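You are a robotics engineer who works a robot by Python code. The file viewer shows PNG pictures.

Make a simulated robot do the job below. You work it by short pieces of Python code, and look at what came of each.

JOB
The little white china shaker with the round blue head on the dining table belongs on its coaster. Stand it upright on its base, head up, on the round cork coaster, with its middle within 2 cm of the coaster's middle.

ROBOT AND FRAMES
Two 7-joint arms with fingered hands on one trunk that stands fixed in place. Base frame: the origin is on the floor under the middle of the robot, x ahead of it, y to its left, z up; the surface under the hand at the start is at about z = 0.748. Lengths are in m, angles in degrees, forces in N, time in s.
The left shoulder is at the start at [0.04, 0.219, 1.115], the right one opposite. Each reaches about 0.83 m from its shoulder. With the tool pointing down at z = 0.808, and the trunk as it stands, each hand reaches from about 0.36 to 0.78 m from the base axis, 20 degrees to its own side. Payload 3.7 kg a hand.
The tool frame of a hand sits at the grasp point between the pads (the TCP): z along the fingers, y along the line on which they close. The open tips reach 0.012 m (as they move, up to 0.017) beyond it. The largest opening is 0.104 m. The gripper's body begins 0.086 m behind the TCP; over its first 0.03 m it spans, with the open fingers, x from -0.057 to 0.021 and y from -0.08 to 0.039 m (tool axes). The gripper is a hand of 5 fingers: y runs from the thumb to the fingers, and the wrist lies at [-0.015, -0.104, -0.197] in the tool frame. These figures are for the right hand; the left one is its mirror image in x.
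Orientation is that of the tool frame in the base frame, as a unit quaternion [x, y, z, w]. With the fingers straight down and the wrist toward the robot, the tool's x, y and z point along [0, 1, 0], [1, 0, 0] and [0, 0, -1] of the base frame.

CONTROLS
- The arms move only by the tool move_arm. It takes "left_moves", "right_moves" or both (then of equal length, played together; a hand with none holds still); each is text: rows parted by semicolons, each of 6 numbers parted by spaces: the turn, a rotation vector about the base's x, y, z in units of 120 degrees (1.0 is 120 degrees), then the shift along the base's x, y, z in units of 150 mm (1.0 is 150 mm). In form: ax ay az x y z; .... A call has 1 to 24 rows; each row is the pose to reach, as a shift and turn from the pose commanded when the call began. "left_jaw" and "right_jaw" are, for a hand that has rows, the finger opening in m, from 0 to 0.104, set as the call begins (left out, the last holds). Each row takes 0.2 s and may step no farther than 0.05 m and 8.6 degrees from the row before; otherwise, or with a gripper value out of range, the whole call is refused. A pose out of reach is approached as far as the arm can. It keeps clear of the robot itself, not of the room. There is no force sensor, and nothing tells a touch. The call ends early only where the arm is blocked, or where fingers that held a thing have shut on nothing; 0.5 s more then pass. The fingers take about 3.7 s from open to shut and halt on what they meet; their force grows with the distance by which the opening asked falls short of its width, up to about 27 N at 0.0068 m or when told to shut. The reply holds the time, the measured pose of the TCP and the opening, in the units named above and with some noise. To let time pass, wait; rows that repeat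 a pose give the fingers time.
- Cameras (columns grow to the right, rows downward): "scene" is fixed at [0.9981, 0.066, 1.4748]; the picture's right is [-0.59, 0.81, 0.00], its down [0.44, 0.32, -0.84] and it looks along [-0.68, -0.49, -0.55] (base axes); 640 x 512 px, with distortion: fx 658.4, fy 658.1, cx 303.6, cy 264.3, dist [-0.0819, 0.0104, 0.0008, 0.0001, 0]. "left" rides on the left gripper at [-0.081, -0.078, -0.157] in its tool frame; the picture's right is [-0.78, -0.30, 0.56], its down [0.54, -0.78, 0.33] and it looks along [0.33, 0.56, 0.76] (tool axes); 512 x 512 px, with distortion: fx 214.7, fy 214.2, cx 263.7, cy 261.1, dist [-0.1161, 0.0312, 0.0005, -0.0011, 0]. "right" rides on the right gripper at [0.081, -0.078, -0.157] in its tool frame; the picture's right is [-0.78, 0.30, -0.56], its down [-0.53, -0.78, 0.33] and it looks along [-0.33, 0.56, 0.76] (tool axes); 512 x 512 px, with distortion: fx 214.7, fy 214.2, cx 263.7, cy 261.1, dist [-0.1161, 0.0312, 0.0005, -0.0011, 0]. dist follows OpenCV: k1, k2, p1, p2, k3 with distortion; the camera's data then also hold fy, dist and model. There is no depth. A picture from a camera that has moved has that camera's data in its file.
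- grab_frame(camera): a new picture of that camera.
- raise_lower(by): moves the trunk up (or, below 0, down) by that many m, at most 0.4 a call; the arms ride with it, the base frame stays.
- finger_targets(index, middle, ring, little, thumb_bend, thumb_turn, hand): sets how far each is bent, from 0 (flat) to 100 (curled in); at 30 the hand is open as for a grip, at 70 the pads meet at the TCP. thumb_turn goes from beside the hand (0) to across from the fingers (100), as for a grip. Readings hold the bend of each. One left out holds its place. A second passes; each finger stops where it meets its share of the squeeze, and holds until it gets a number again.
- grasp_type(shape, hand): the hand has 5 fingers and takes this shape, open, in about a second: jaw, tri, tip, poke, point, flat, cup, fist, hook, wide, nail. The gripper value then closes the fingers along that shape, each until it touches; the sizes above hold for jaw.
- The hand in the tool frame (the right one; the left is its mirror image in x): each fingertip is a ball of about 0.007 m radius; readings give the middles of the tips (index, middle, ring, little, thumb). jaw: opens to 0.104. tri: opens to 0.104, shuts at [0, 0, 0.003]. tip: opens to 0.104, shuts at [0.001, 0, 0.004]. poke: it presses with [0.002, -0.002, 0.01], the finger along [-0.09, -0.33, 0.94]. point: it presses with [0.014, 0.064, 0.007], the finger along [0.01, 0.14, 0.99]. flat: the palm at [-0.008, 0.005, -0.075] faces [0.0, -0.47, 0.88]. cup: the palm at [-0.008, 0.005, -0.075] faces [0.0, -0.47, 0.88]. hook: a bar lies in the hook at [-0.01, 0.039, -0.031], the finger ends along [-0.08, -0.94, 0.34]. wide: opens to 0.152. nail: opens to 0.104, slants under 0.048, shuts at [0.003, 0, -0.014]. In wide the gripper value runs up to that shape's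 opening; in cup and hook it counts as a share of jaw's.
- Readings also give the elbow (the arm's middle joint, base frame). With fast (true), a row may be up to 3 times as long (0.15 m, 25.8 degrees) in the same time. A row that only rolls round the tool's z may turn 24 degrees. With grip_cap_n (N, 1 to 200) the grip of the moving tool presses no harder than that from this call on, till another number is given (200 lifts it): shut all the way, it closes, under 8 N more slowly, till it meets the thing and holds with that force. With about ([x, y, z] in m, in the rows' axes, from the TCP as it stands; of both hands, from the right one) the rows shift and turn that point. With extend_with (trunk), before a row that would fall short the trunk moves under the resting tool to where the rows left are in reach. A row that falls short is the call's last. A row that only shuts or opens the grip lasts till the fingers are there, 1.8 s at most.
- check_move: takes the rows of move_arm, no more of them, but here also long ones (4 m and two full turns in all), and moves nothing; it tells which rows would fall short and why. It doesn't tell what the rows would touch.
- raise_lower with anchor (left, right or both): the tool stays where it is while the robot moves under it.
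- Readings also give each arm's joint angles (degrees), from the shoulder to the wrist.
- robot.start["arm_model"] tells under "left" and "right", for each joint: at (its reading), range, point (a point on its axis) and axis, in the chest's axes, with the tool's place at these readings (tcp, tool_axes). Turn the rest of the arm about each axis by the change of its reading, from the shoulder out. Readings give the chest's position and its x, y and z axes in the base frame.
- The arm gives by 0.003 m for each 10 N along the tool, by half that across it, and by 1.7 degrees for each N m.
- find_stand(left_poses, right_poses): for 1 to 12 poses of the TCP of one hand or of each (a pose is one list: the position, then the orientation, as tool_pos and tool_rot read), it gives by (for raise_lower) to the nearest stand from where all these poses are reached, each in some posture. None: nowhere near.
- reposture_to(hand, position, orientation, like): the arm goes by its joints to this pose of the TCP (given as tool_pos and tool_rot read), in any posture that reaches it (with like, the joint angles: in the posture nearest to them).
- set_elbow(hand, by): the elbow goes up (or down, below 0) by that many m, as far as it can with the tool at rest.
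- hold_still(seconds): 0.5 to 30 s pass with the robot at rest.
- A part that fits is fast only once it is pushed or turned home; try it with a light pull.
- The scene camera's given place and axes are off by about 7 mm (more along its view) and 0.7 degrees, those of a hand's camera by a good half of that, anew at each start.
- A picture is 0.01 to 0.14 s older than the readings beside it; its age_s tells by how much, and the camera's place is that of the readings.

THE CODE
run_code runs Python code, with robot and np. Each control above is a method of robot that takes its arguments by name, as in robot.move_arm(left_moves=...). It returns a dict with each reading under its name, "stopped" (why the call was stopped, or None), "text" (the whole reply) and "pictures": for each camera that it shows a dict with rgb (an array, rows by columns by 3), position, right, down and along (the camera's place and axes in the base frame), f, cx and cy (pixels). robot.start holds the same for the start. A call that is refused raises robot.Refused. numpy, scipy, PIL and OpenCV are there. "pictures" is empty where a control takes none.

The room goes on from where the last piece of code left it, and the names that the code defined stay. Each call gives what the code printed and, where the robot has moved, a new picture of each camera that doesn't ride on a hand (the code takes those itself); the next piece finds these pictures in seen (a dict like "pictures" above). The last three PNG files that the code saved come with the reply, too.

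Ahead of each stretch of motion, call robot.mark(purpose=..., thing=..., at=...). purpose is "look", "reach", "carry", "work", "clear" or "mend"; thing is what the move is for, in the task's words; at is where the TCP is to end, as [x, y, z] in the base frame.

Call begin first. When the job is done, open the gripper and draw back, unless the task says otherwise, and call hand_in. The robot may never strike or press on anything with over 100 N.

Request:
begin()

```text
The code runs in /workdir/runs/start0.
clock: 0.0
left_tool_pos: [0.5616, -0.0332, 1.1382]
left_tool_rot: [0.707, 0.708, -0.001, 0.0]
left_grip_width: 0.1037
left_shape: jaw
left_bend: [30.0, 30.0, 30.0, 30.0, 30.0, 97.0]
left_fingertips: [[-0.0055, 0.0579, 0.003], [0.0113, 0.0591, 0.0038], [0.0279, 0.0596, -0.0007], [0.0431, 0.0562, -0.0192], [0.0008, -0.0597, 0.0023]]
left_joint angles: [102.8, 3.4, -65.4, 69.6, 58.8, -101.1, 57.9]
left_elbow: [0.3464, 0.2211, 1.1913]
right_tool_pos: [0.4022, -0.4419, 1.0697]
right_tool_rot: [0.707, 0.707, 0.0, -0.001]
right_grip_width: 0.1037
right_shape: jaw
right_bend: [30.0, 30.0, 30.0, 30.0, 30.0, 97.0]
right_fingertips: [[0.007, 0.0575, 0.0029], [-0.0115, 0.0591, 0.0042], [-0.0283, 0.0589, 0.0], [-0.0421, 0.0571, -0.0191], [-0.0009, -0.0586, 0.0012]]
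right_joint angles: [33.4, 73.6, 9.8, 111.0, 76.5, -101.2, 17.7]
right_elbow: [0.103, -0.5236, 1.0574]
trunk travel left (down, up): [-0.352, 0.119]
chest position: [0.0023, -0.002, 1.1194]
chest axes: [[1.0, 0.0, -0.0017], [0.0, 1.0, 0.0023], [0.0017, -0.0023, 1.0]]
at 0 s; pictures: scene
```

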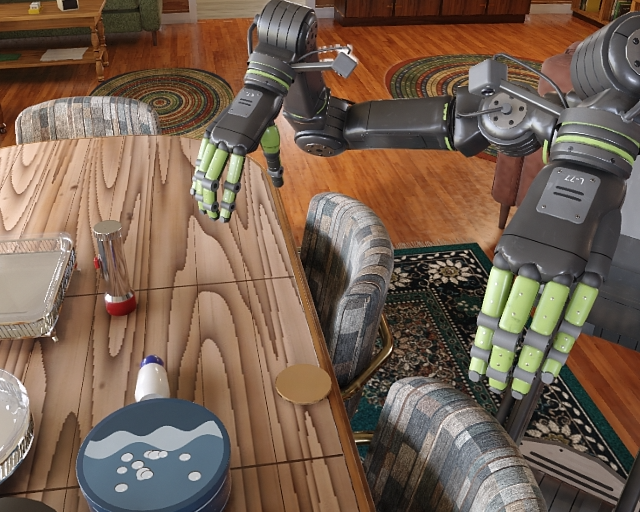

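```python
from PIL import Image
import cv2
print(robot.start.keys())
P={}
for c in ['scene','left','right']:
    r=robot.grab_frame(camera=c)
    p=r['pictures'][c]
    P[c]=p
    print(c,{k:v for k,v in p.items() if k!='rgb'})
im=Image.fromarray(P['scene']['rgb'])
im.crop((60,300,360,512)).resize((1200,848),Image.LANCZOS).save('s.png')
Image.fromarray(P['left']['rgb']).resize((1024,1024),Image.LANCZOS).save('l.png')
Image.fromarray(P['right']['rgb']).resize((1024,1024),Image.LANCZOS).save('r.png')
print(robot.start['arm_model'])
```

```text
dict_keys(['stopped', 'text', 'clock', 'left_tool_pos', 'left_tool_rot', 'left_grip_width', 'left_shape', 'left_bend', 'left_fingertips', 'left_joint angles', 'left_elbow', 'right_tool_pos', 'right_tool_rot', 'right_grip_width', 'right_shape', 'right_bend', 'right_fingertips', 'right_joint angles', 'right_elbow', 'trunk travel left (down, up)', 'chest position', 'chest axes', 'pictures', 'arm_model'])
scene {'position': array([0.9981, 0.066 , 1.4748]), 'right': array([-0.5893,  0.8079,  0.    ]), 'down': array([ 0.4432,  0.3233, -0.8361]), 'along': array([-0.6755, -0.4927, -0.5486]), 'f': 658.4, 'cx': 303.6, 'cy': 264.3, 'fy': 658.1, 'dist': array([-0.0819,  0.0104,  0.0008,  0.0001,  0.    ]), 'model': 'radial', 'age_s': 0.068}
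left {'position': array([ 0.4833, -0.116 ,  1.2954]), 'right': array([-0.2962, -0.7774, -0.5548]), 'down': array([-0.7778,  0.5335, -0.3323]), 'along': array([ 0.5544,  0.333 , -0.7628]), 'f': 214.7, 'cx': 263.7, 'cy': 261.1, 'fy': 214.2, 'dist': array([-0.1161,  0.0312,  0.0005, -0.0011,  0.    ]), 'model': 'radial', 'age_s': 0.046}
right {'position': array([ 0.3241, -0.3617,  1.2273]), 'right': array([ 0.2964, -0.7762,  0.5565]), 'down': array([-0.7779, -0.5342, -0.3309]), 'along': array([ 0.5541, -0.3348, -0.7621]), 'f': 214.7, 'cx': 263.7, 'cy': 261.1, 'fy': 214.2, 'dist': array([-0.1161,  0.0312,  0.0005, -0.0011,  0.    ]), 'model': 'radial', 'age_s': 0.052}
{'left': {'at': [102.75, 3.37, -65.36, 69.6, 58.76, -101.09, 57.9], 'range': [[-66.0, 170.0], [-23.0, 147.0], [-147.0, 147.0], [2.0, 144.0], [-164.0, 164.0], [-115.0, 115.0], [-172.0, 172.0]], 'point': [[0.0381, 0.1531, -0.0047], [0.0381, 0.2216, -0.0048], [0.1307, 0.2273, 0.0163], [0.346, 0.2223, 0.0739], [0.3928, 0.1521, 0.1193], [0.4527, -0.013, 0.2132], [0.4859, -0.0131, 0.1693]], 'axis': [[0.0, -1.0, 0.0023], [-0.2224, 0.0022, 0.975], [-0.9733, -0.0593, -0.2219], [0.226, -0.4182, -0.8798], [-0.3011, 0.8289, -0.4714], [-0.6749, -0.5345, -0.5087], [-0.6032, 0.0024, 0.7976]], 'slides': [False, False, False, False, False, False, False], 'tcp': [0.5575, -0.0286, 0.0162], 'tool_axes': [[-0.0015, 1.0, -0.0041], [1.0, 0.0015, 0.0017], [0.0017, -0.0041, -1.0]]}, 'right': {'at': [33.38, 73.58, 9.75, 111.02, 76.51, -101.21, 17.7], 'range': [[-66.0, 170.0], [-23.0, 147.0], [-147.0, 147.0], [2.0, 144.0], [-164.0, 164.0], [-115.0, 115.0], [-172.0, 172.0]], 'point': [[0.0381, -0.1481, -0.004], [0.0381, -0.2166, -0.0039], [0.0529, -0.308, -0.0261], [0.1022, -0.522, -0.0644], [0.1692, -0.512, 0.0034], [0.2942, -0.4521, 0.1463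], [0.3274, -0.4523, 0.1025]], 'axis': [[0.0, -1.0, 0.0023], [-0.8341, -0.0012, -0.5515], [0.1559, -0.9597, -0.2337], [-0.6627, -0.277, 0.6957], [0.6278, 0.3009, 0.7178], [0.2424, -0.952, 0.1871], [0.6035, -0.003, -0.7973]], 'slides': [False, False, False, False, False, False, False], 'tcp': [0.3991, -0.4379, -0.0508], 'tool_axes': [[0.0001, 1.0, -0.0037], [1.0, 0.0, 0.0022], [0.0022, -0.0037, -1.0]]}}
at 0 s; pictures: s.png, l.png, r.png
```

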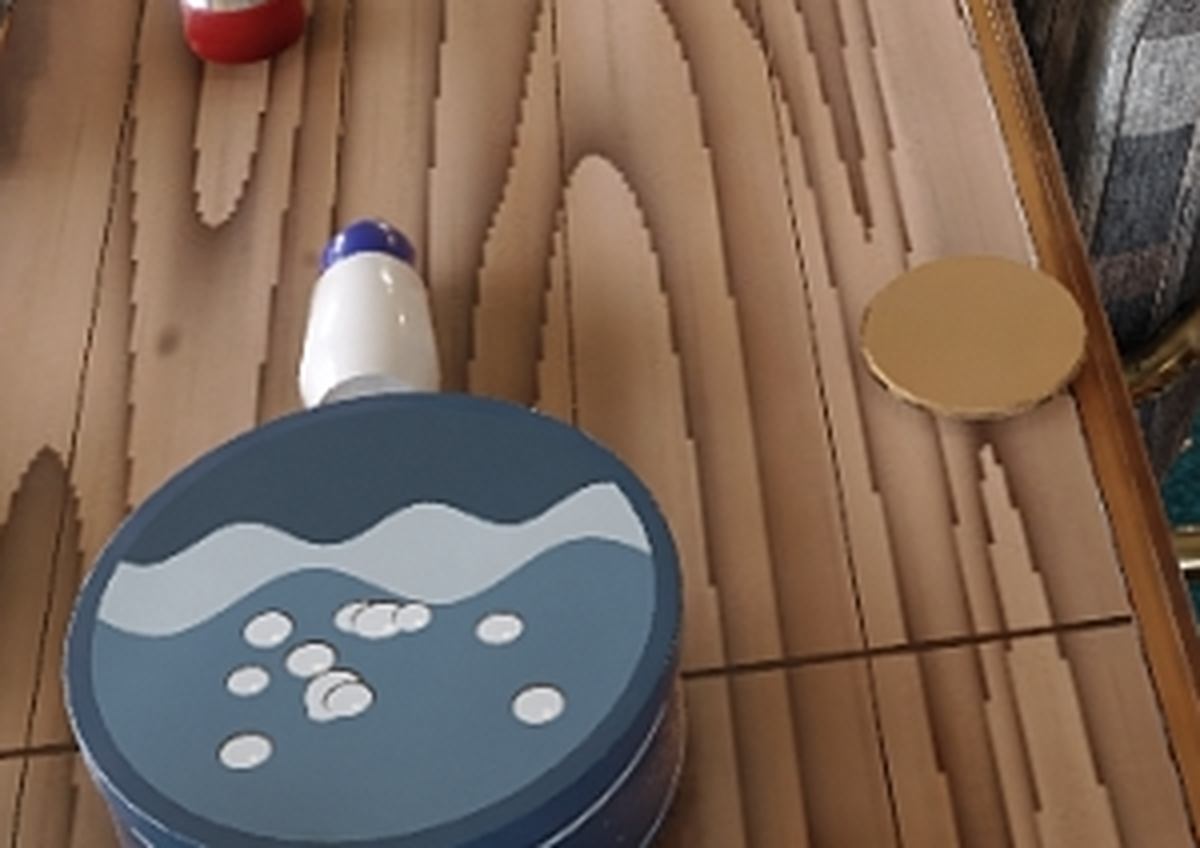

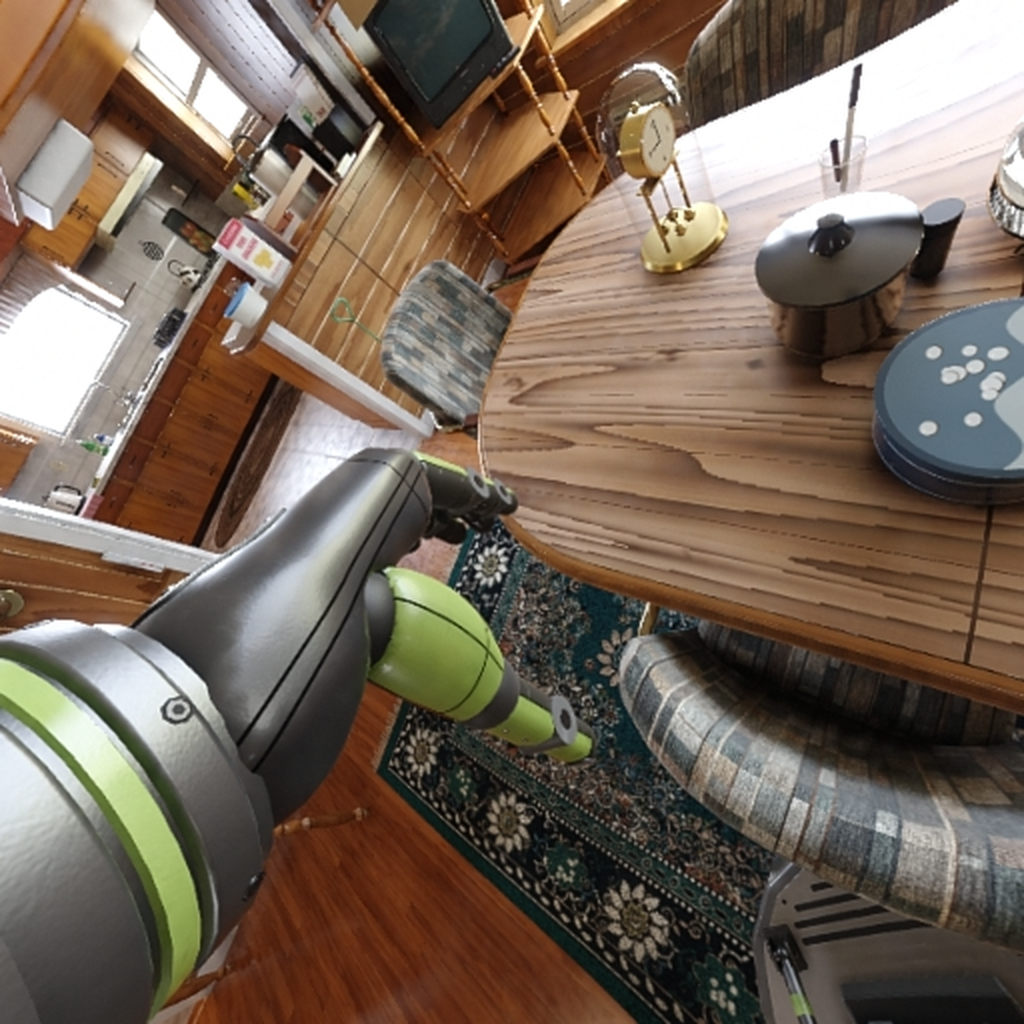

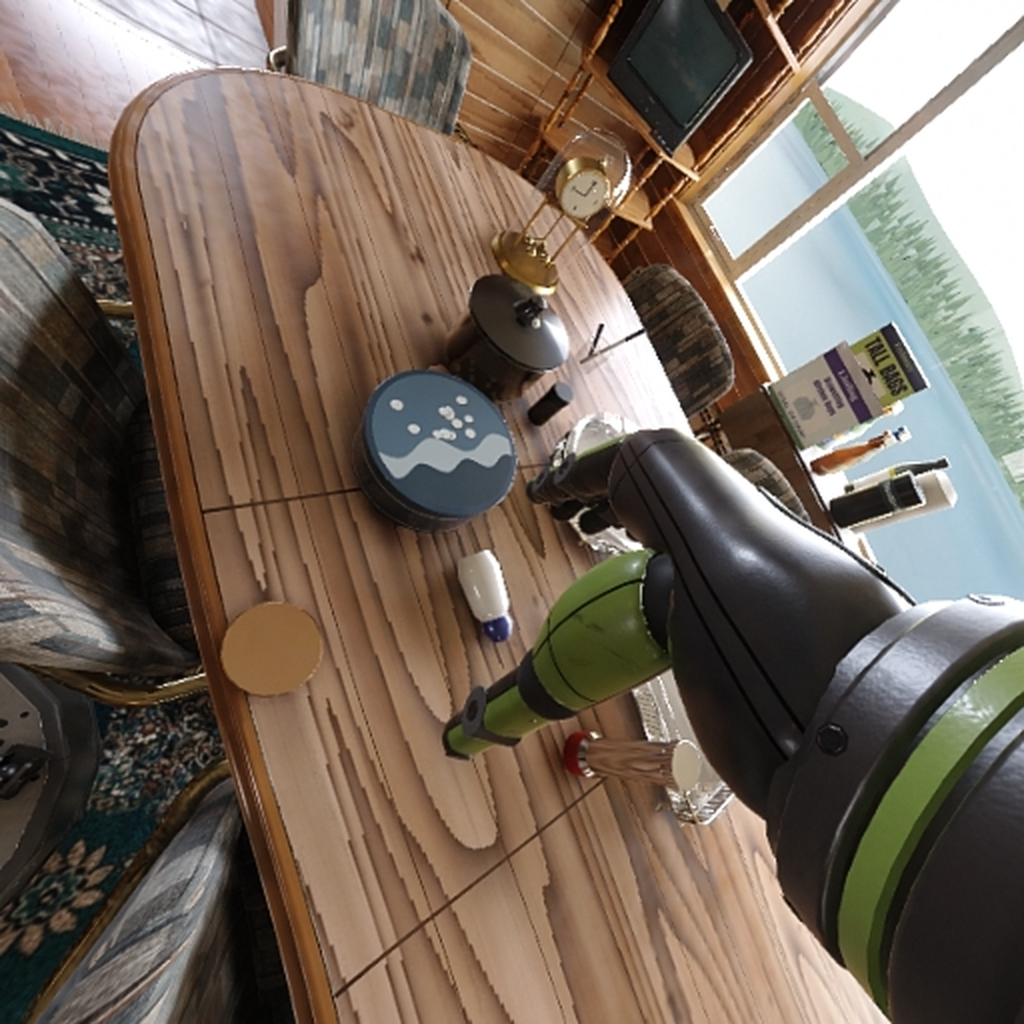

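```python
from scipy.spatial.transform import Rotation as R
def K(p): return np.array([[p['f'],0,p['cx']],[0,p['fy'],p['cy']],[0,0,1]])
def Rm(p): return np.array([p['right'],p['down'],p['along']]).T
def ray(p,u,v):
    x=cv2.undistortPointsIter(np.array([[[u,v]]],float),K(p),np.array(p['dist']),None,None,(cv2.TERM_CRITERIA_COUNT|cv2.TERM_CRITERIA_EPS,100,1e-9))[0,0]
    d=Rm(p)@np.array([x[0],x[1],1]); return d/np.linalg.norm(d)
def onz(p,u,v,z):
    d=ray(p,u,v); o=np.array(p['position']); return o+d*(z-o[2])/d[2]
def proj(p,X):
    X=np.atleast_2d(np.array(X,float)); c=(X-np.array(p['position']))@Rm(p)
    return cv2.projectPoints(c,np.zeros(3),np.zeros(3),K(p),np.array(p['dist']))[0][:,0]
def tri(obs):
    A=np.zeros((3,3));b=np.zeros(3)
    for p,u,v in obs:
        d=ray(p,u,v);M=np.eye(3)-np.outer(d,d);A+=M;b+=M@np.array(p['position'])
    X=np.linalg.solve(A,b)
    return X,[np.linalg.norm(np.cross(X-np.array(p['position']),ray(p,u,v))) for p,u,v in obs]
def crop(p,box,s,name,grid=10):
    im=Image.fromarray(p['rgb']).crop(box).resize(((box[2]-box[0])*s,(box[3]-box[1])*s),Image.BICUBIC)
    a=np.array(im)
    for u in range((box[0]//grid+1)*grid,box[2],grid):
        x=int((u+0.5-box[0])*s); cv2.line(a,(x,0),(x,8),(255,255,0),1); cv2.putText(a,str(u),(x-12,20),0,0.4,(255,255,0),1)
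    for v in range((box[1]//grid+1)*grid,box[3],grid):
        y=int((v+0.5-box[1])*s); cv2.line(a,(0,y),(8,y),(255,255,0),1); cv2.putText(a,str(v),(10,y+4),0,0.4,(255,255,0),1)
    if name: Image.fromarray(a).save(name)
    return a
def ortho(p,x0,x1,y0,y1,z,res=0.0005):
    xs=np.arange(x1,x0,-res); ys=np.arange(y1,y0,-res)
    X,Y=np.meshgrid(xs,ys,indexing='ij')
    pts=np.stack([X.ravel(),Y.ravel(),np.full(X.size,z)],1)
    c=(pts-np.array(p['position']))@Rm(p)
    x=c[:,0]/c[:,2];y=c[:,1]/c[:,2];r2=x*x+y*y;k1,k2,p1,p2,k3=p['dist']
    f=1+k1*r2+k2*r2*r2
    u=p['f']*(x*f+2*p1*x*y+p2*(r2+2*x*x))+p['cx']; v=p['fy']*(y*f+p1*(r2+2*y*y)+2*p2*x*y)+p['cy']
    u[c[:,2]<=0]=-1
    a=cv2.remap(p['rgb'],u.reshape(X.shape).astype('f4'),v.reshape(X.shape).astype('f4'),cv2.INTER_CUBIC)
    for gx in np.arange(np.ceil(x0*20)/20,x1,0.05):
        r=int((x1-gx)/res); cv2.line(a,(0,r),(a.shape[1],r),(0,255,255),1); cv2.putText(a,'%.2f'%gx,(2,r-2),0,0.45,(0,255,255),1)
    for gy in np.arange(np.ceil(y0*20)/20,y1,0.05):
        r=int((y1-gy)/res); cv2.line(a,(r,0),(r,a.shape[0]),(0,255,255),1); cv2.putText(a,'%.2f'%gy,(r+2,14),0,0.45,(0,255,255),1)
    return a
crop(P['scene'],(120,340,190,410),12,'a.png')
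crop(P['right'],(210,262,280,332),12,'b.png')
o=np.hstack([ortho(P[c],0.25,0.95,-0.75,0.1,0.748,0.001) for c in ['scene','right']])
Image.fromarray(o).save('c.png')
```

```text
at 0 s; pictures: a.png, b.png, c.png
```

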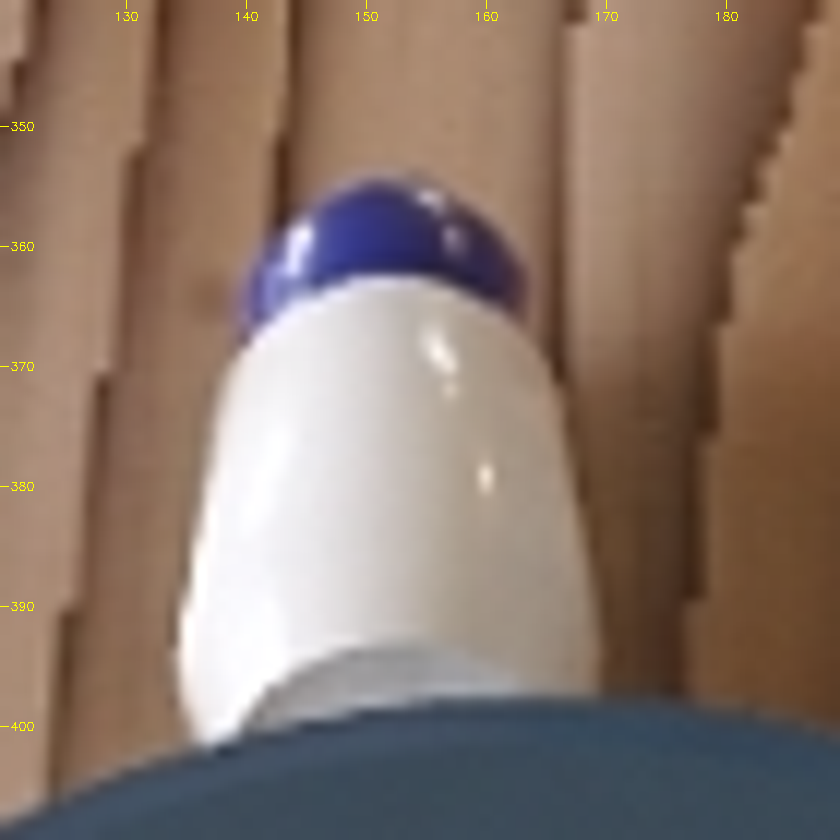

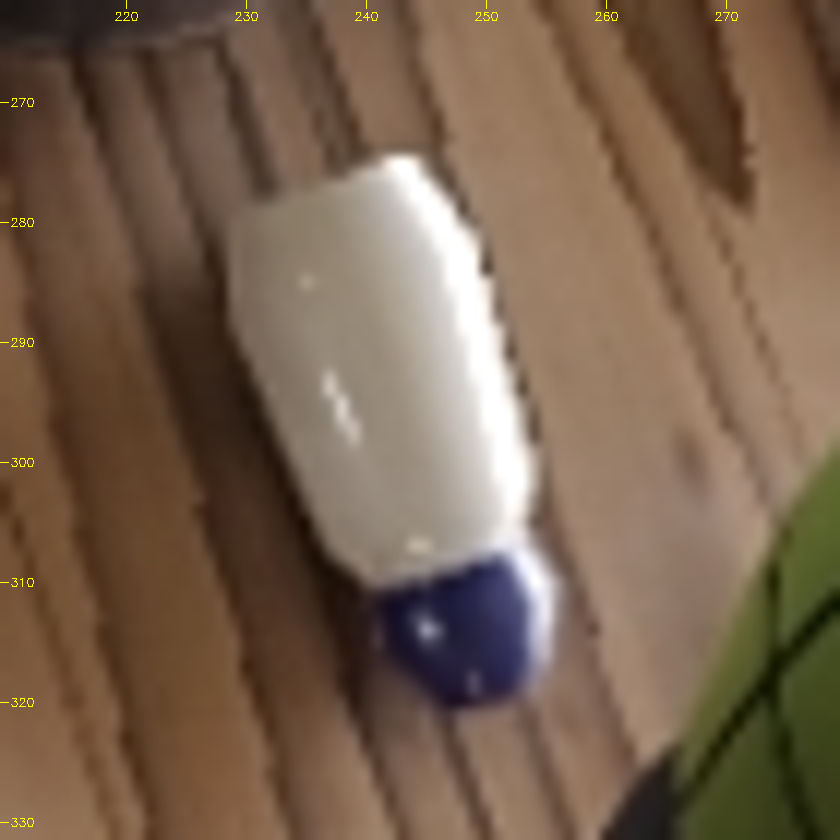

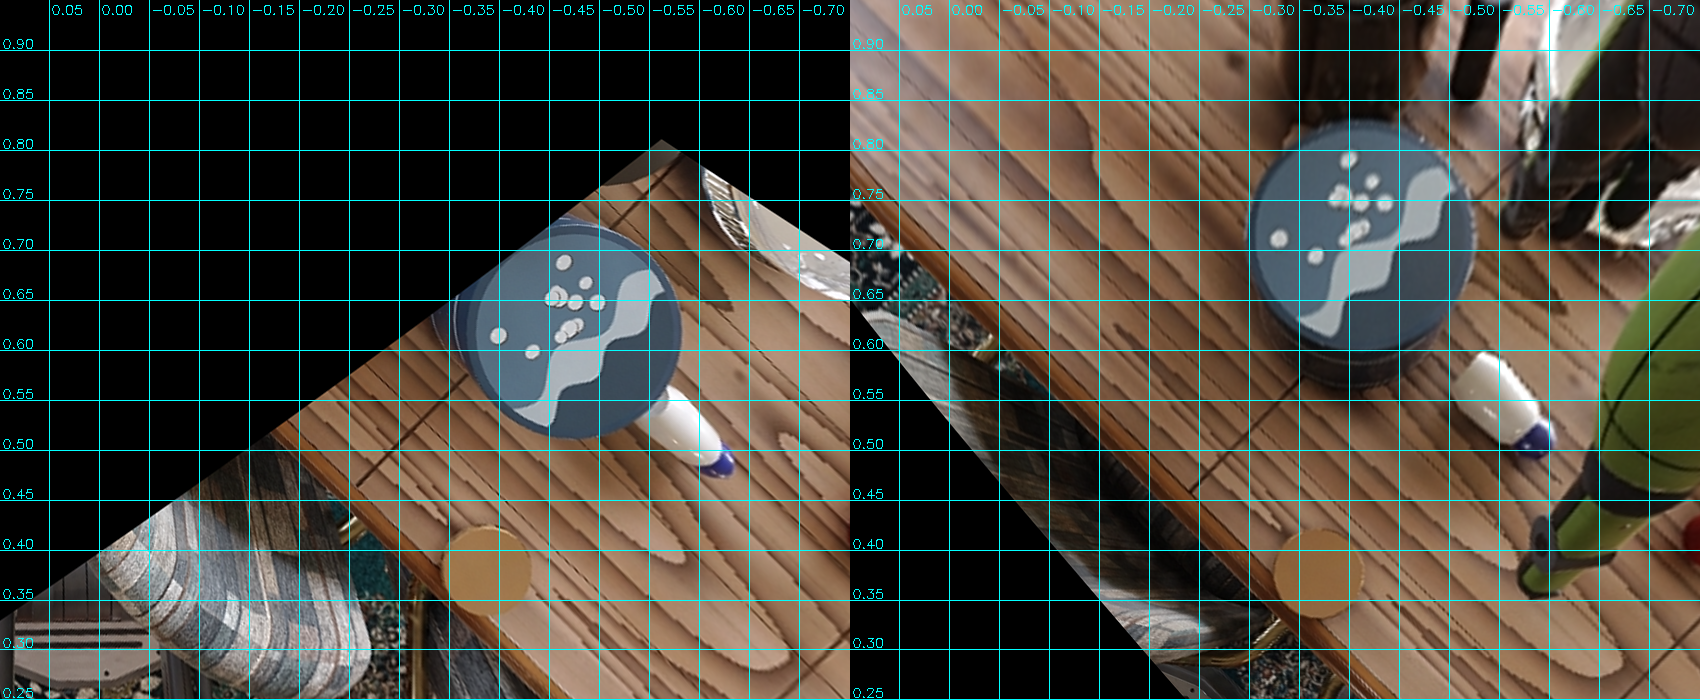

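```python
S=robot.start
def toolT(r,h): return np.array(r[h+'_tool_pos']),R.from_quat(r[h+'_tool_rot'])
def avgframe(c,n=6):
    ims=[];ps=[]
    for i in range(n):
        r=robot.grab_frame(camera=c);p=r['pictures'][c];ims.append(p['rgb'].astype(float));ps.append(p)
    q=dict(ps[0]);q['rgb']=np.clip(np.mean(ims,0)+.5,0,255).astype('u1')
    for k in ['position','right','down','along']: q[k]=np.mean([p[k] for p in ps],0)
    return q,r
for c in P: P[c],r=avgframe(c)
print(r.keys()); print(r['text'])
def tips(r,h):
    t,q=toolT(r,h); return t+q.apply(np.array(r[h+'_fingertips']))
def mark(p,box,s,pts,name,rad=None):
    a=crop(p,box,s,None)
    for X in pts:
        u,v=proj(p,X)[0]; d=(X-p['position'])@p['along']
        rr=3 if rad is None else int(rad*p['f']/d*s)
        cv2.circle(a,(int((u+.5-box[0])*s),int((v+.5-box[1])*s)),rr,(255,0,0),1)
    Image.fromarray(a).save(name)
mark(P['scene'],(180,130,300,235),8,tips(S,'right'),'a.png',0.007)
mark(P['scene'],(450,290,600,420),7,tips(S,'left'),'b.png',0.007)
mark(P['right'],(205,205,345,395),6,tips(S,'right'),'c.png',0.007)
```

```text
dict_keys(['stopped', 'text', 'taken', 'pictures'])
taken
at 0 s; pictures: a.png, b.png, c.png
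```

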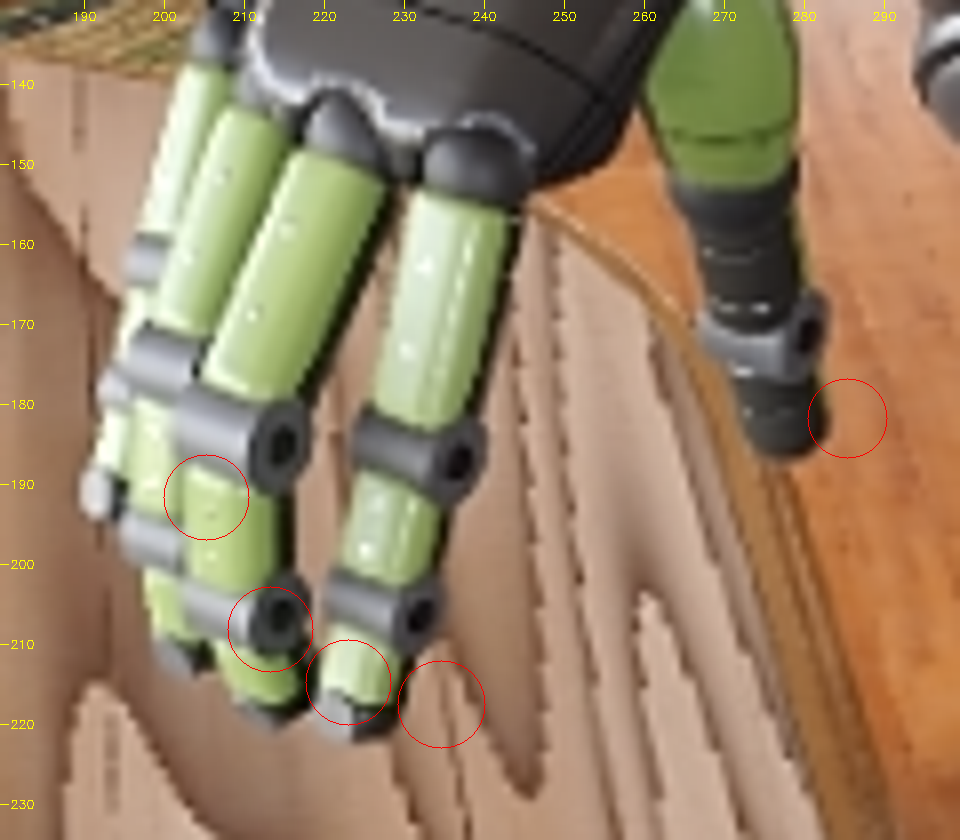

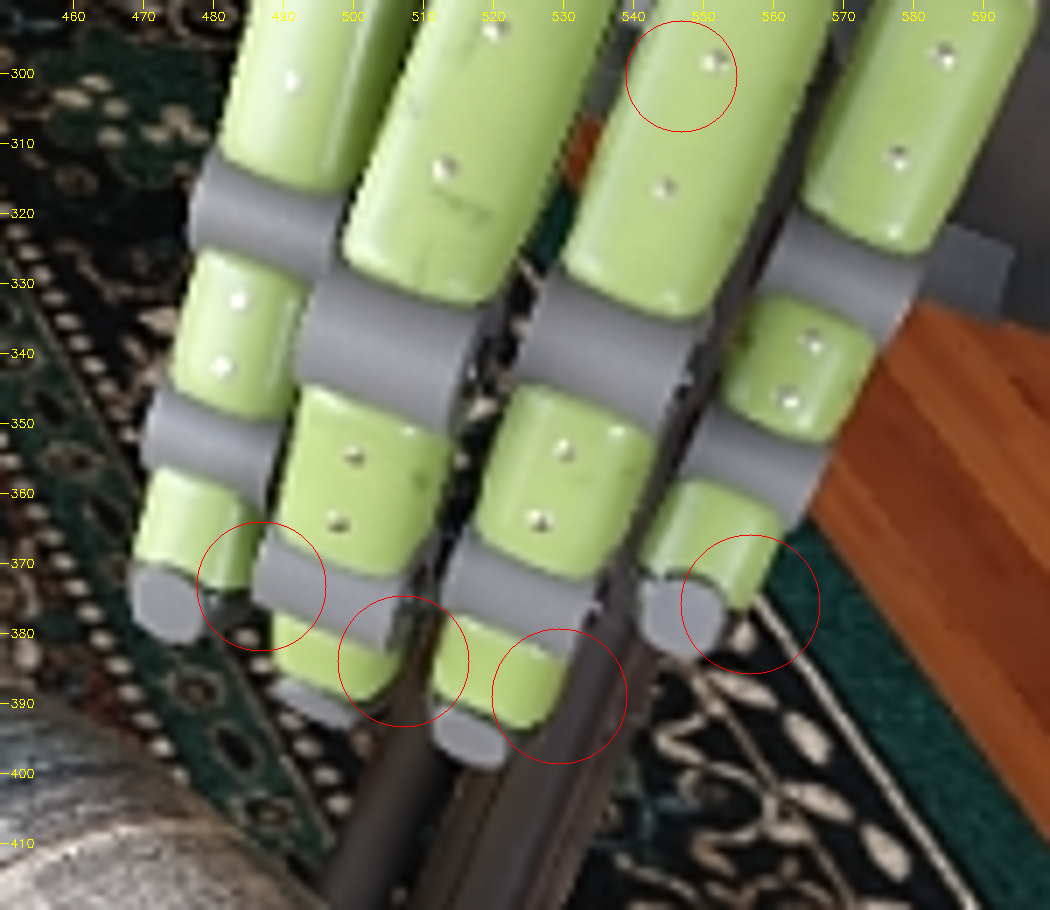

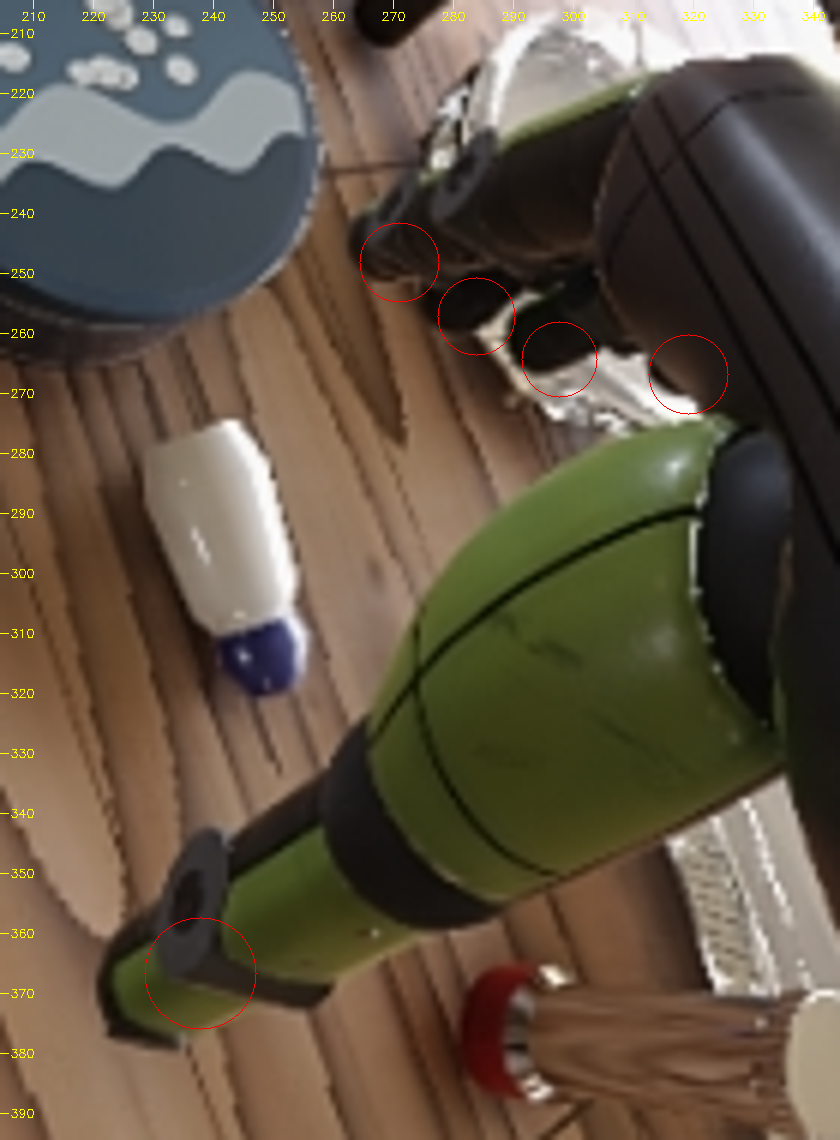

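```python
from scipy.optimize import least_squares
def ortho0(p,x0,x1,y0,y1,z,res):
    xs=np.arange(x1,x0,-res); ys=np.arange(y1,y0,-res)
    X,Y=np.meshgrid(xs,ys,indexing='ij')
    pts=np.stack([X.ravel(),Y.ravel(),np.full(X.size,z)],1)
    c=(pts-np.array(p['position']))@Rm(p)
    x=c[:,0]/c[:,2];y=c[:,1]/c[:,2];r2=x*x+y*y;k1,k2,p1,p2,k3=p['dist']
    f=1+k1*r2+k2*r2*r2
    u=p['f']*(x*f+2*p1*x*y+p2*(r2+2*x*x))+p['cx']; v=p['fy']*(y*f+p1*(r2+2*y*y)+2*p2*x*y)+p['cy']
    u[c[:,2]<=0]=-1
    return cv2.remap(p['rgb'],u.reshape(X.shape).astype('f4'),v.reshape(X.shape).astype('f4'),cv2.INTER_CUBIC)
box=(0.0,0.9,-1.1,-0.1)
A=ortho0(P['scene'],*box,0.748,0.001);B=ortho0(P['right'],*box,0.748,0.001)
Image.fromarray(np.hstack([ortho(P['scene'],*box,0.748,0.001),ortho(P['right'],*box,0.748,0.001)])).save('a.png')
crop(P['scene'],(265,352,345,417),12,'b.png')
crop(P['right'],(100,290,170,360),12,'c.png')
```

```text
at 0 s; pictures: a.png, b.png, c.png
```

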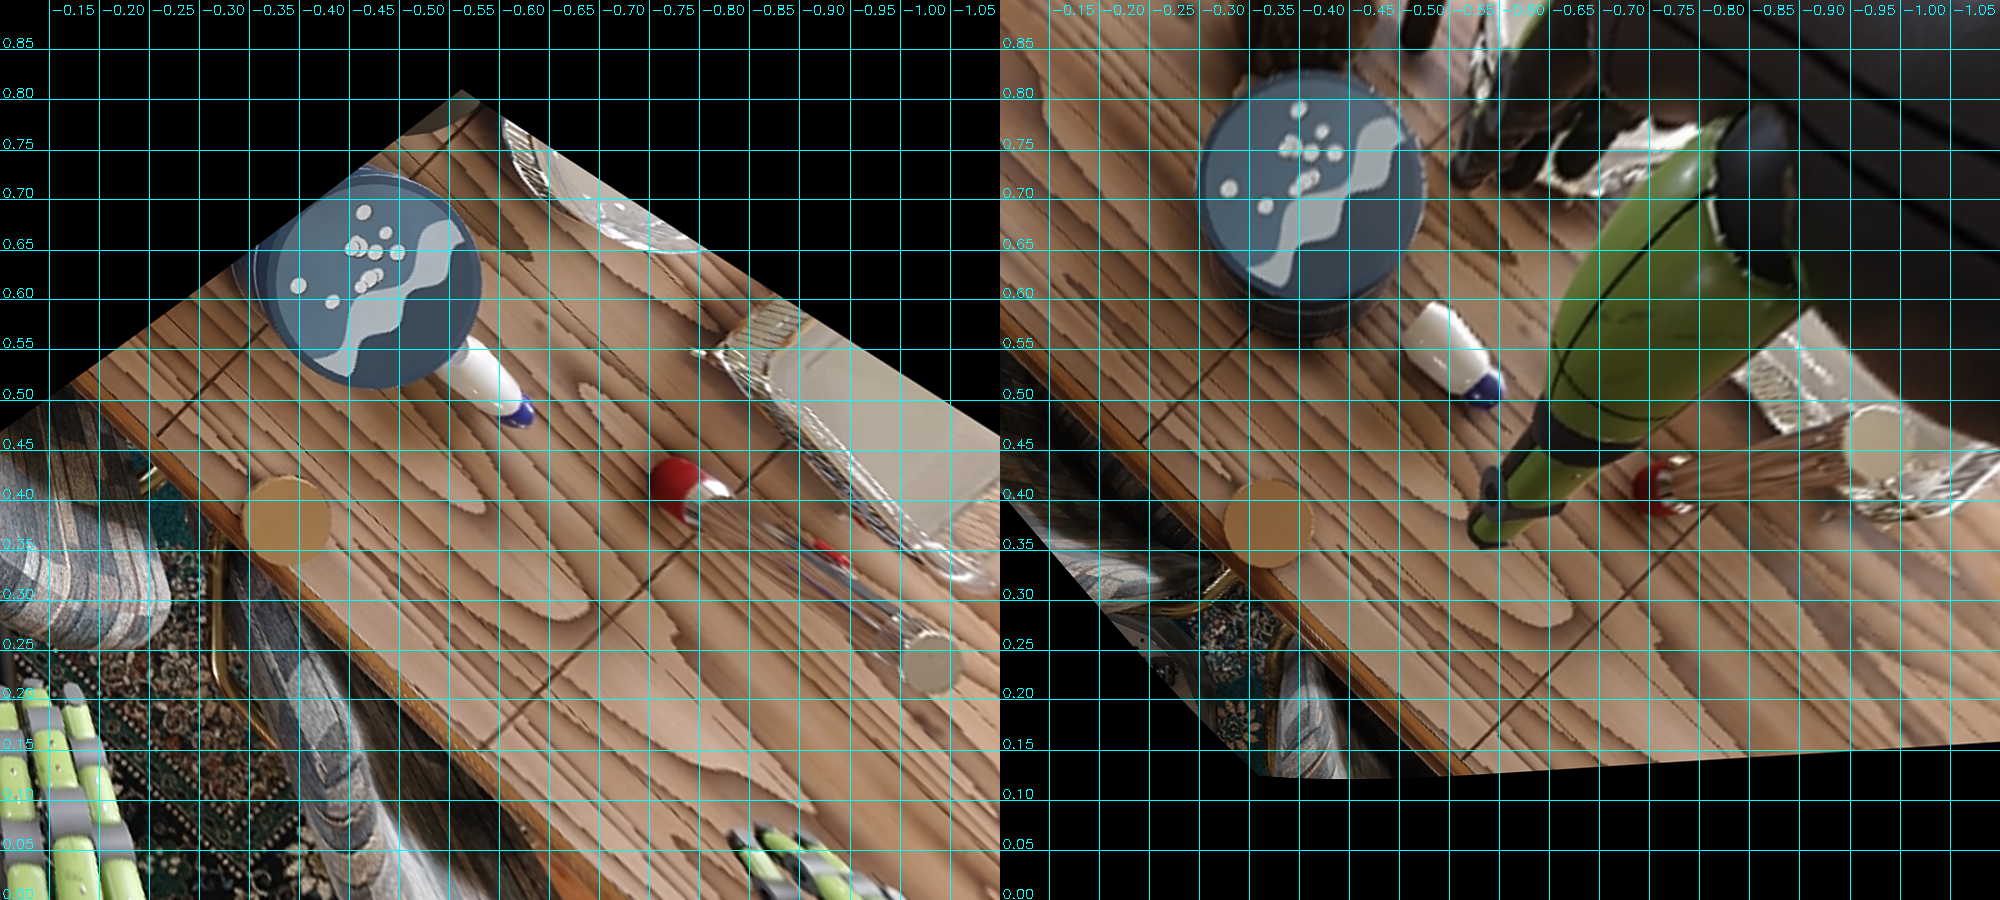

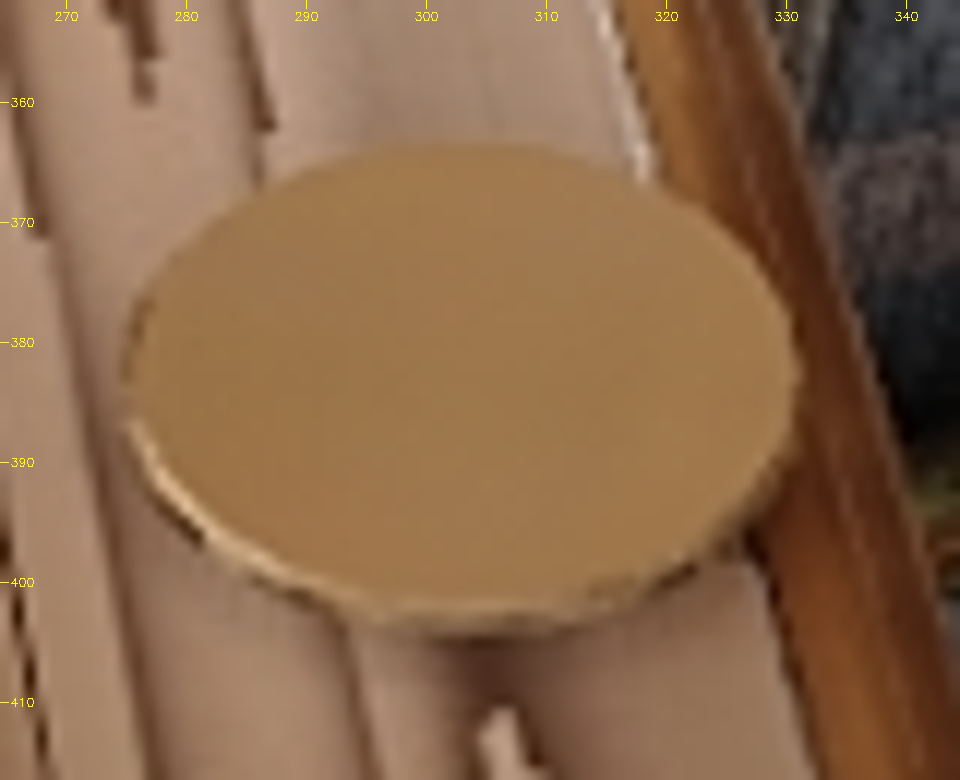

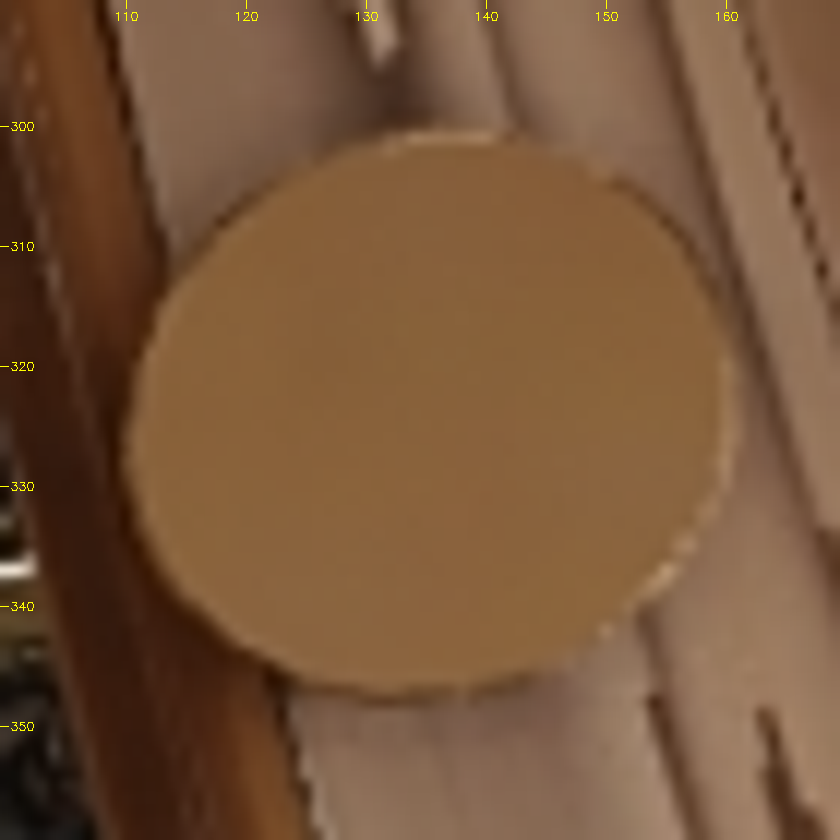

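```python
def gray(a):
    g=cv2.cvtColor(a,cv2.COLOR_RGB2GRAY).astype('f4'); return cv2.GaussianBlur(g,(0,0),1.2)-cv2.GaussianBlur(g,(0,0),10)
def match(pa,pb,X,hw=25,sr=28,res=0.001):
    x,y,z=X; m=(hw+sr+10)*res
    A=gray(ortho0(pa,x-m,x+m,y-m,y+m,z,res));B=gray(ortho0(pb,x-m,x+m,y-m,y+m,z,res))
    c=hw+sr+10
    T=A[c-hw:c+hw+1,c-hw:c+hw+1];I=B[c-hw-sr:c+hw+sr+1,c-hw-sr:c+hw+sr+1]
    M=cv2.matchTemplate(I,T,cv2.TM_CCOEFF_NORMED);i,j=np.unravel_index(M.argmax(),M.shape)
    di=dj=0
    if 0<i<2*sr and 0<j<2*sr:
        di=.5*(M[i-1,j]-M[i+1,j])/(M[i-1,j]-2*M[i,j]+M[i+1,j]);dj=.5*(M[i,j-1]-M[i,j+1])/(M[i,j-1]-2*M[i,j]+M[i,j+1])
    Xb=np.array([x-(i+di-sr)*res,y-(j+dj-sr)*res,z])
    return proj(pa,X)[0],proj(pb,Xb)[0],M.max(),Xb-np.array(X)
feat=[]
for X in [(0.49,-0.285),(0.54,-0.335),(0.45,-0.34),(0.295,-0.675),(0.18,-0.61),(0.23,-0.66),(0.30,-0.73),(0.34,-0.77),(0.32,-0.50),(0.22,-0.78),(0.42,-0.52)]:
    a,b,s,d=match(P['scene'],P['right'],(*X,0.748)); print(X,round(s,2),np.round(d*1000,1))
    if s>0.7: feat.append(({'scene':a,'right':b},True))
# tin dots
print(tri([(P['scene'],*proj(P['scene'],[0.614,-0.399,0.748])[0]),(P['right'],*proj(P['right'],[0.711,-0.329,0.748])[0])]))
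```

```text
(0.49, -0.285) 0.99 [-5.  16.3  0. ]
(0.54, -0.335) 0.98 [-4.7 16.2  0. ]
(0.45, -0.34) 0.99 [-5.7 15.8  0. ]
(0.295, -0.675) 0.99 [-7.1 16.2  0. ]
(0.18, -0.61) 0.94 [-7.8 16.6  0. ]
(0.23, -0.66) 0.97 [-7.6 16.4  0. ]
(0.3, -0.73) 0.97 [-7.1 16.5  0. ]
(0.34, -0.77) 0.98 [-6.9 16.1  0. ]
(0.32, -0.5) 0.99 [-6.9 15.9  0. ]
(0.22, -0.78) 0.95 [-8.1 16.1  0. ]
(0.42, -0.52) 1.0 [-6.1 16.1  0. ]
(array([ 0.65315597, -0.34075647,  0.82634156]), [np.float64(0.00781519175099327), np.float64(0.007815191750993211)])
at 0 s; pictures: none, as the robot has not moved
```

```python
for X in [(0.655,-0.36),(0.68,-0.41),(0.61,-0.39),(0.68,-0.46)]:
    a,b,s,d=match(P['scene'],P['right'],(*X,0.826),hw=20); print(X,round(s,2),np.round(d*1000,1))
    f={'scene':a,'right':b}
    a2,b2,s2,d2=match(P['scene'],P['left'],(*X,0.826),hw=20); print('  left',round(s2,2),np.round(d2*1000,1),b2)
    if s2>0.85 and b2[0]<500: f['left']=b2
    if s>0.7: feat.append((f,False))
for X in [(0.49,-0.27),(0.54,-0.32),(0.72,-0.1),(0.8,0.0),(0.85,-0.2),(0.9,0.1),(0.7,-0.2)]:
    a,b,s,d=match(P['right'],P['left'],(*X,0.748),hw=35); print(X,round(s,2),np.round(d*1000,1))
    if s>0.85: feat.append(({'right':a,'left':b},True))
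def corr(p,x):
    q=dict(p);M=Rm(p);q['position']=np.array(p['position'])+M@x[:3];M2=M@R.from_rotvec(x[3:6]).as_matrix()
    q['right'],q['down'],q['along']=M2.T;return q
nom=np.array([[0.006,0.0585,0.003],[-0.011,0.059,0.004],[-0.028,0.0595,0],[-0.043,0.057,-0.019],[0,-0.0595,0.002]])
t,q=toolT(S,'right');TR=t+q.apply(nom);t,q=toolT(S,'left');TL=t+q.apply(nom*[-1,1,1])
known=[('scene',TR[i],uv,1.2) for i,uv in enumerate([(224.3,216.8),(212.5,215),(202.5,208.5),(194,189.5),(277.5,181.5)])]
known+=[('scene',TL[i],uv,2.5) for i,uv in enumerate([(477,372),(497,384),(520,389.5),(550,374)])]
known+=[('right',TR[i],uv,2.5) for i,uv in [(0,(269,245)),(1,(282,254)),(2,(296,260.5)),(4,(230,368.5))]]
cams=['scene','right','left']
X0=np.array([tri([(P[c],*uv) for c,uv in f.items()])[0] for f,_ in feat])
def res(x):
    C={c:corr(P[c],x[6*i:6*i+6]) for i,c in enumerate(cams)};zt=x[18];Xs=x[19:].reshape(-1,3);r=[]
    r+=list(x[:3]/[.005,.005,.008])+list(x[3:6]/np.radians(.5))
    for k in (6,12): r+=list(x[k:k+3]/.003)+list(x[k+3:k+6]/np.radians(.3))
    r.append((zt-.748)/.002)
    for c,X,uv,s in known: r+=list((proj(C[c],X)[0]-uv)/s)
    for (f,tb),X in zip(feat,Xs):
        for c,uv in f.items(): r+=list((proj(C[c],X)[0]-uv)/.4)
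        if tb: r.append((X[2]-zt)/.0003)
    return np.array(r)
sol=least_squares(res,np.r_[np.zeros(18),.748,X0.ravel()],loss='soft_l1',x_scale=0.001)
x=sol.x;CX={c:x[6*i:6*i+6].copy() for i,c in enumerate(cams)}
for c in cams: print(c,np.round(CX[c][:3]*1000,1),np.round(np.degrees(CX[c][3:]),2))
print('table',x[18],sol.cost,np.round(sol.fun[19:45],1))
C={c:corr(P[c],CX[c]) for c in cams}
print('tin pts',x[19:].reshape(-1,3)[[i for i,(f,tb) in enumerate(feat) if not tb]])
print('coaster',tri([(C['scene'],303.1,382.3),(C['right'],135.4,323.8)]))
print('head',tri([(C['scene'],151.5,365.5),(C['right'],248,312.5)]))
print('base r',onz(C['right'],236.5,277,0.772),onz(C['right'],250,320.5,0.767))
print('mill top',tri([(C['scene'],107,227),(C['right'],342.5,382.5)]))
o=np.hstack([ortho(C[c],0.42,0.78,-0.7,-0.28,z,0.0005) for c,z in [('right',0.77),('right',0.826)]])
Image.fromarray(o).save('a.png')
```

```text
(0.655, -0.36) 0.99 [-7.3 13.9  0. ]
  left 0.99 [-7.4  8.3  0. ] [469.96891609 210.32149323]
(0.68, -0.41) 0.98 [-7. 14.  0.]
  left 0.97 [-7.9  8.4  0. ] [485.79517023 186.7137998 ]
(0.61, -0.39) 1.0 [-7.7 14.1  0. ]
  left 0.68 [19.7  0.8  0. ] [499.20598167 204.48004286]
(0.68, -0.46) 0.99 [-6.8 14.   0. ]
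  left 0.45 [28. 17.  0.] [492.2824053  162.75693493]
(0.49, -0.27) 0.74 [ 0.2 -6.1  0. ]
(0.54, -0.32) 0.66 [28. 22.  0.]
(0.72, -0.1) 0.97 [ 0.7 -7.7  0. ]
(0.8, 0.0) 0.92 [-0.4 -9.6  0. ]
(0.85, -0.2) 0.96 [-1.2 -8.9  0. ]
(0.9, 0.1) 0.9 [ -0.9 -12.1   0. ]
(0.7, -0.2) 0.99 [-0.5 -8.5  0. ]
scene [3.6 1.7 5. ] [0.07 0.56 0.14]
right [2.4 1.8 4. ] [-0.26  0.03  0.19]
left [ 0.8  0.4 -0.2] [-0.06  0.03  0.01]
table 0.7506212553959193 7.5738820947627925 [-0.4  0.2  0.9 -0.8  0.6 -0.6  0.6  1.  -0.4 -0.  -0.2  0.2  0.2 -0.4
  0.1 -0.4 -1.2  0.6  0.3  0.1 -0.1  0.1 -0.   0.3  1.  -0.7]
tin pts [[ 0.64636514 -0.35199812  0.82574732]
 [ 0.67090625 -0.40169646  0.82593441]
 [ 0.60123972 -0.38146196  0.82567011]
 [ 0.67062319 -0.45113459  0.82616745]]
coaster (array([ 0.37544171, -0.37165214,  0.75419689]), [np.float64(0.0009525620956517412), np.float64(0.0009525620956515832)])
head (array([ 0.50064145, -0.57607811,  0.77183153]), [np.float64(0.0007654323718632874), np.float64(0.0007654323718632213)])
base r [ 0.56601648 -0.51271643  0.772     ] [ 0.48669665 -0.58986572  0.767     ]
mill top (array([ 0.40696743, -0.75792504,  0.91902   ]), [np.float64(0.00029971304303461646), np.float64(0.0002997130430343498)])
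at 0 s; pictures: a.png
```

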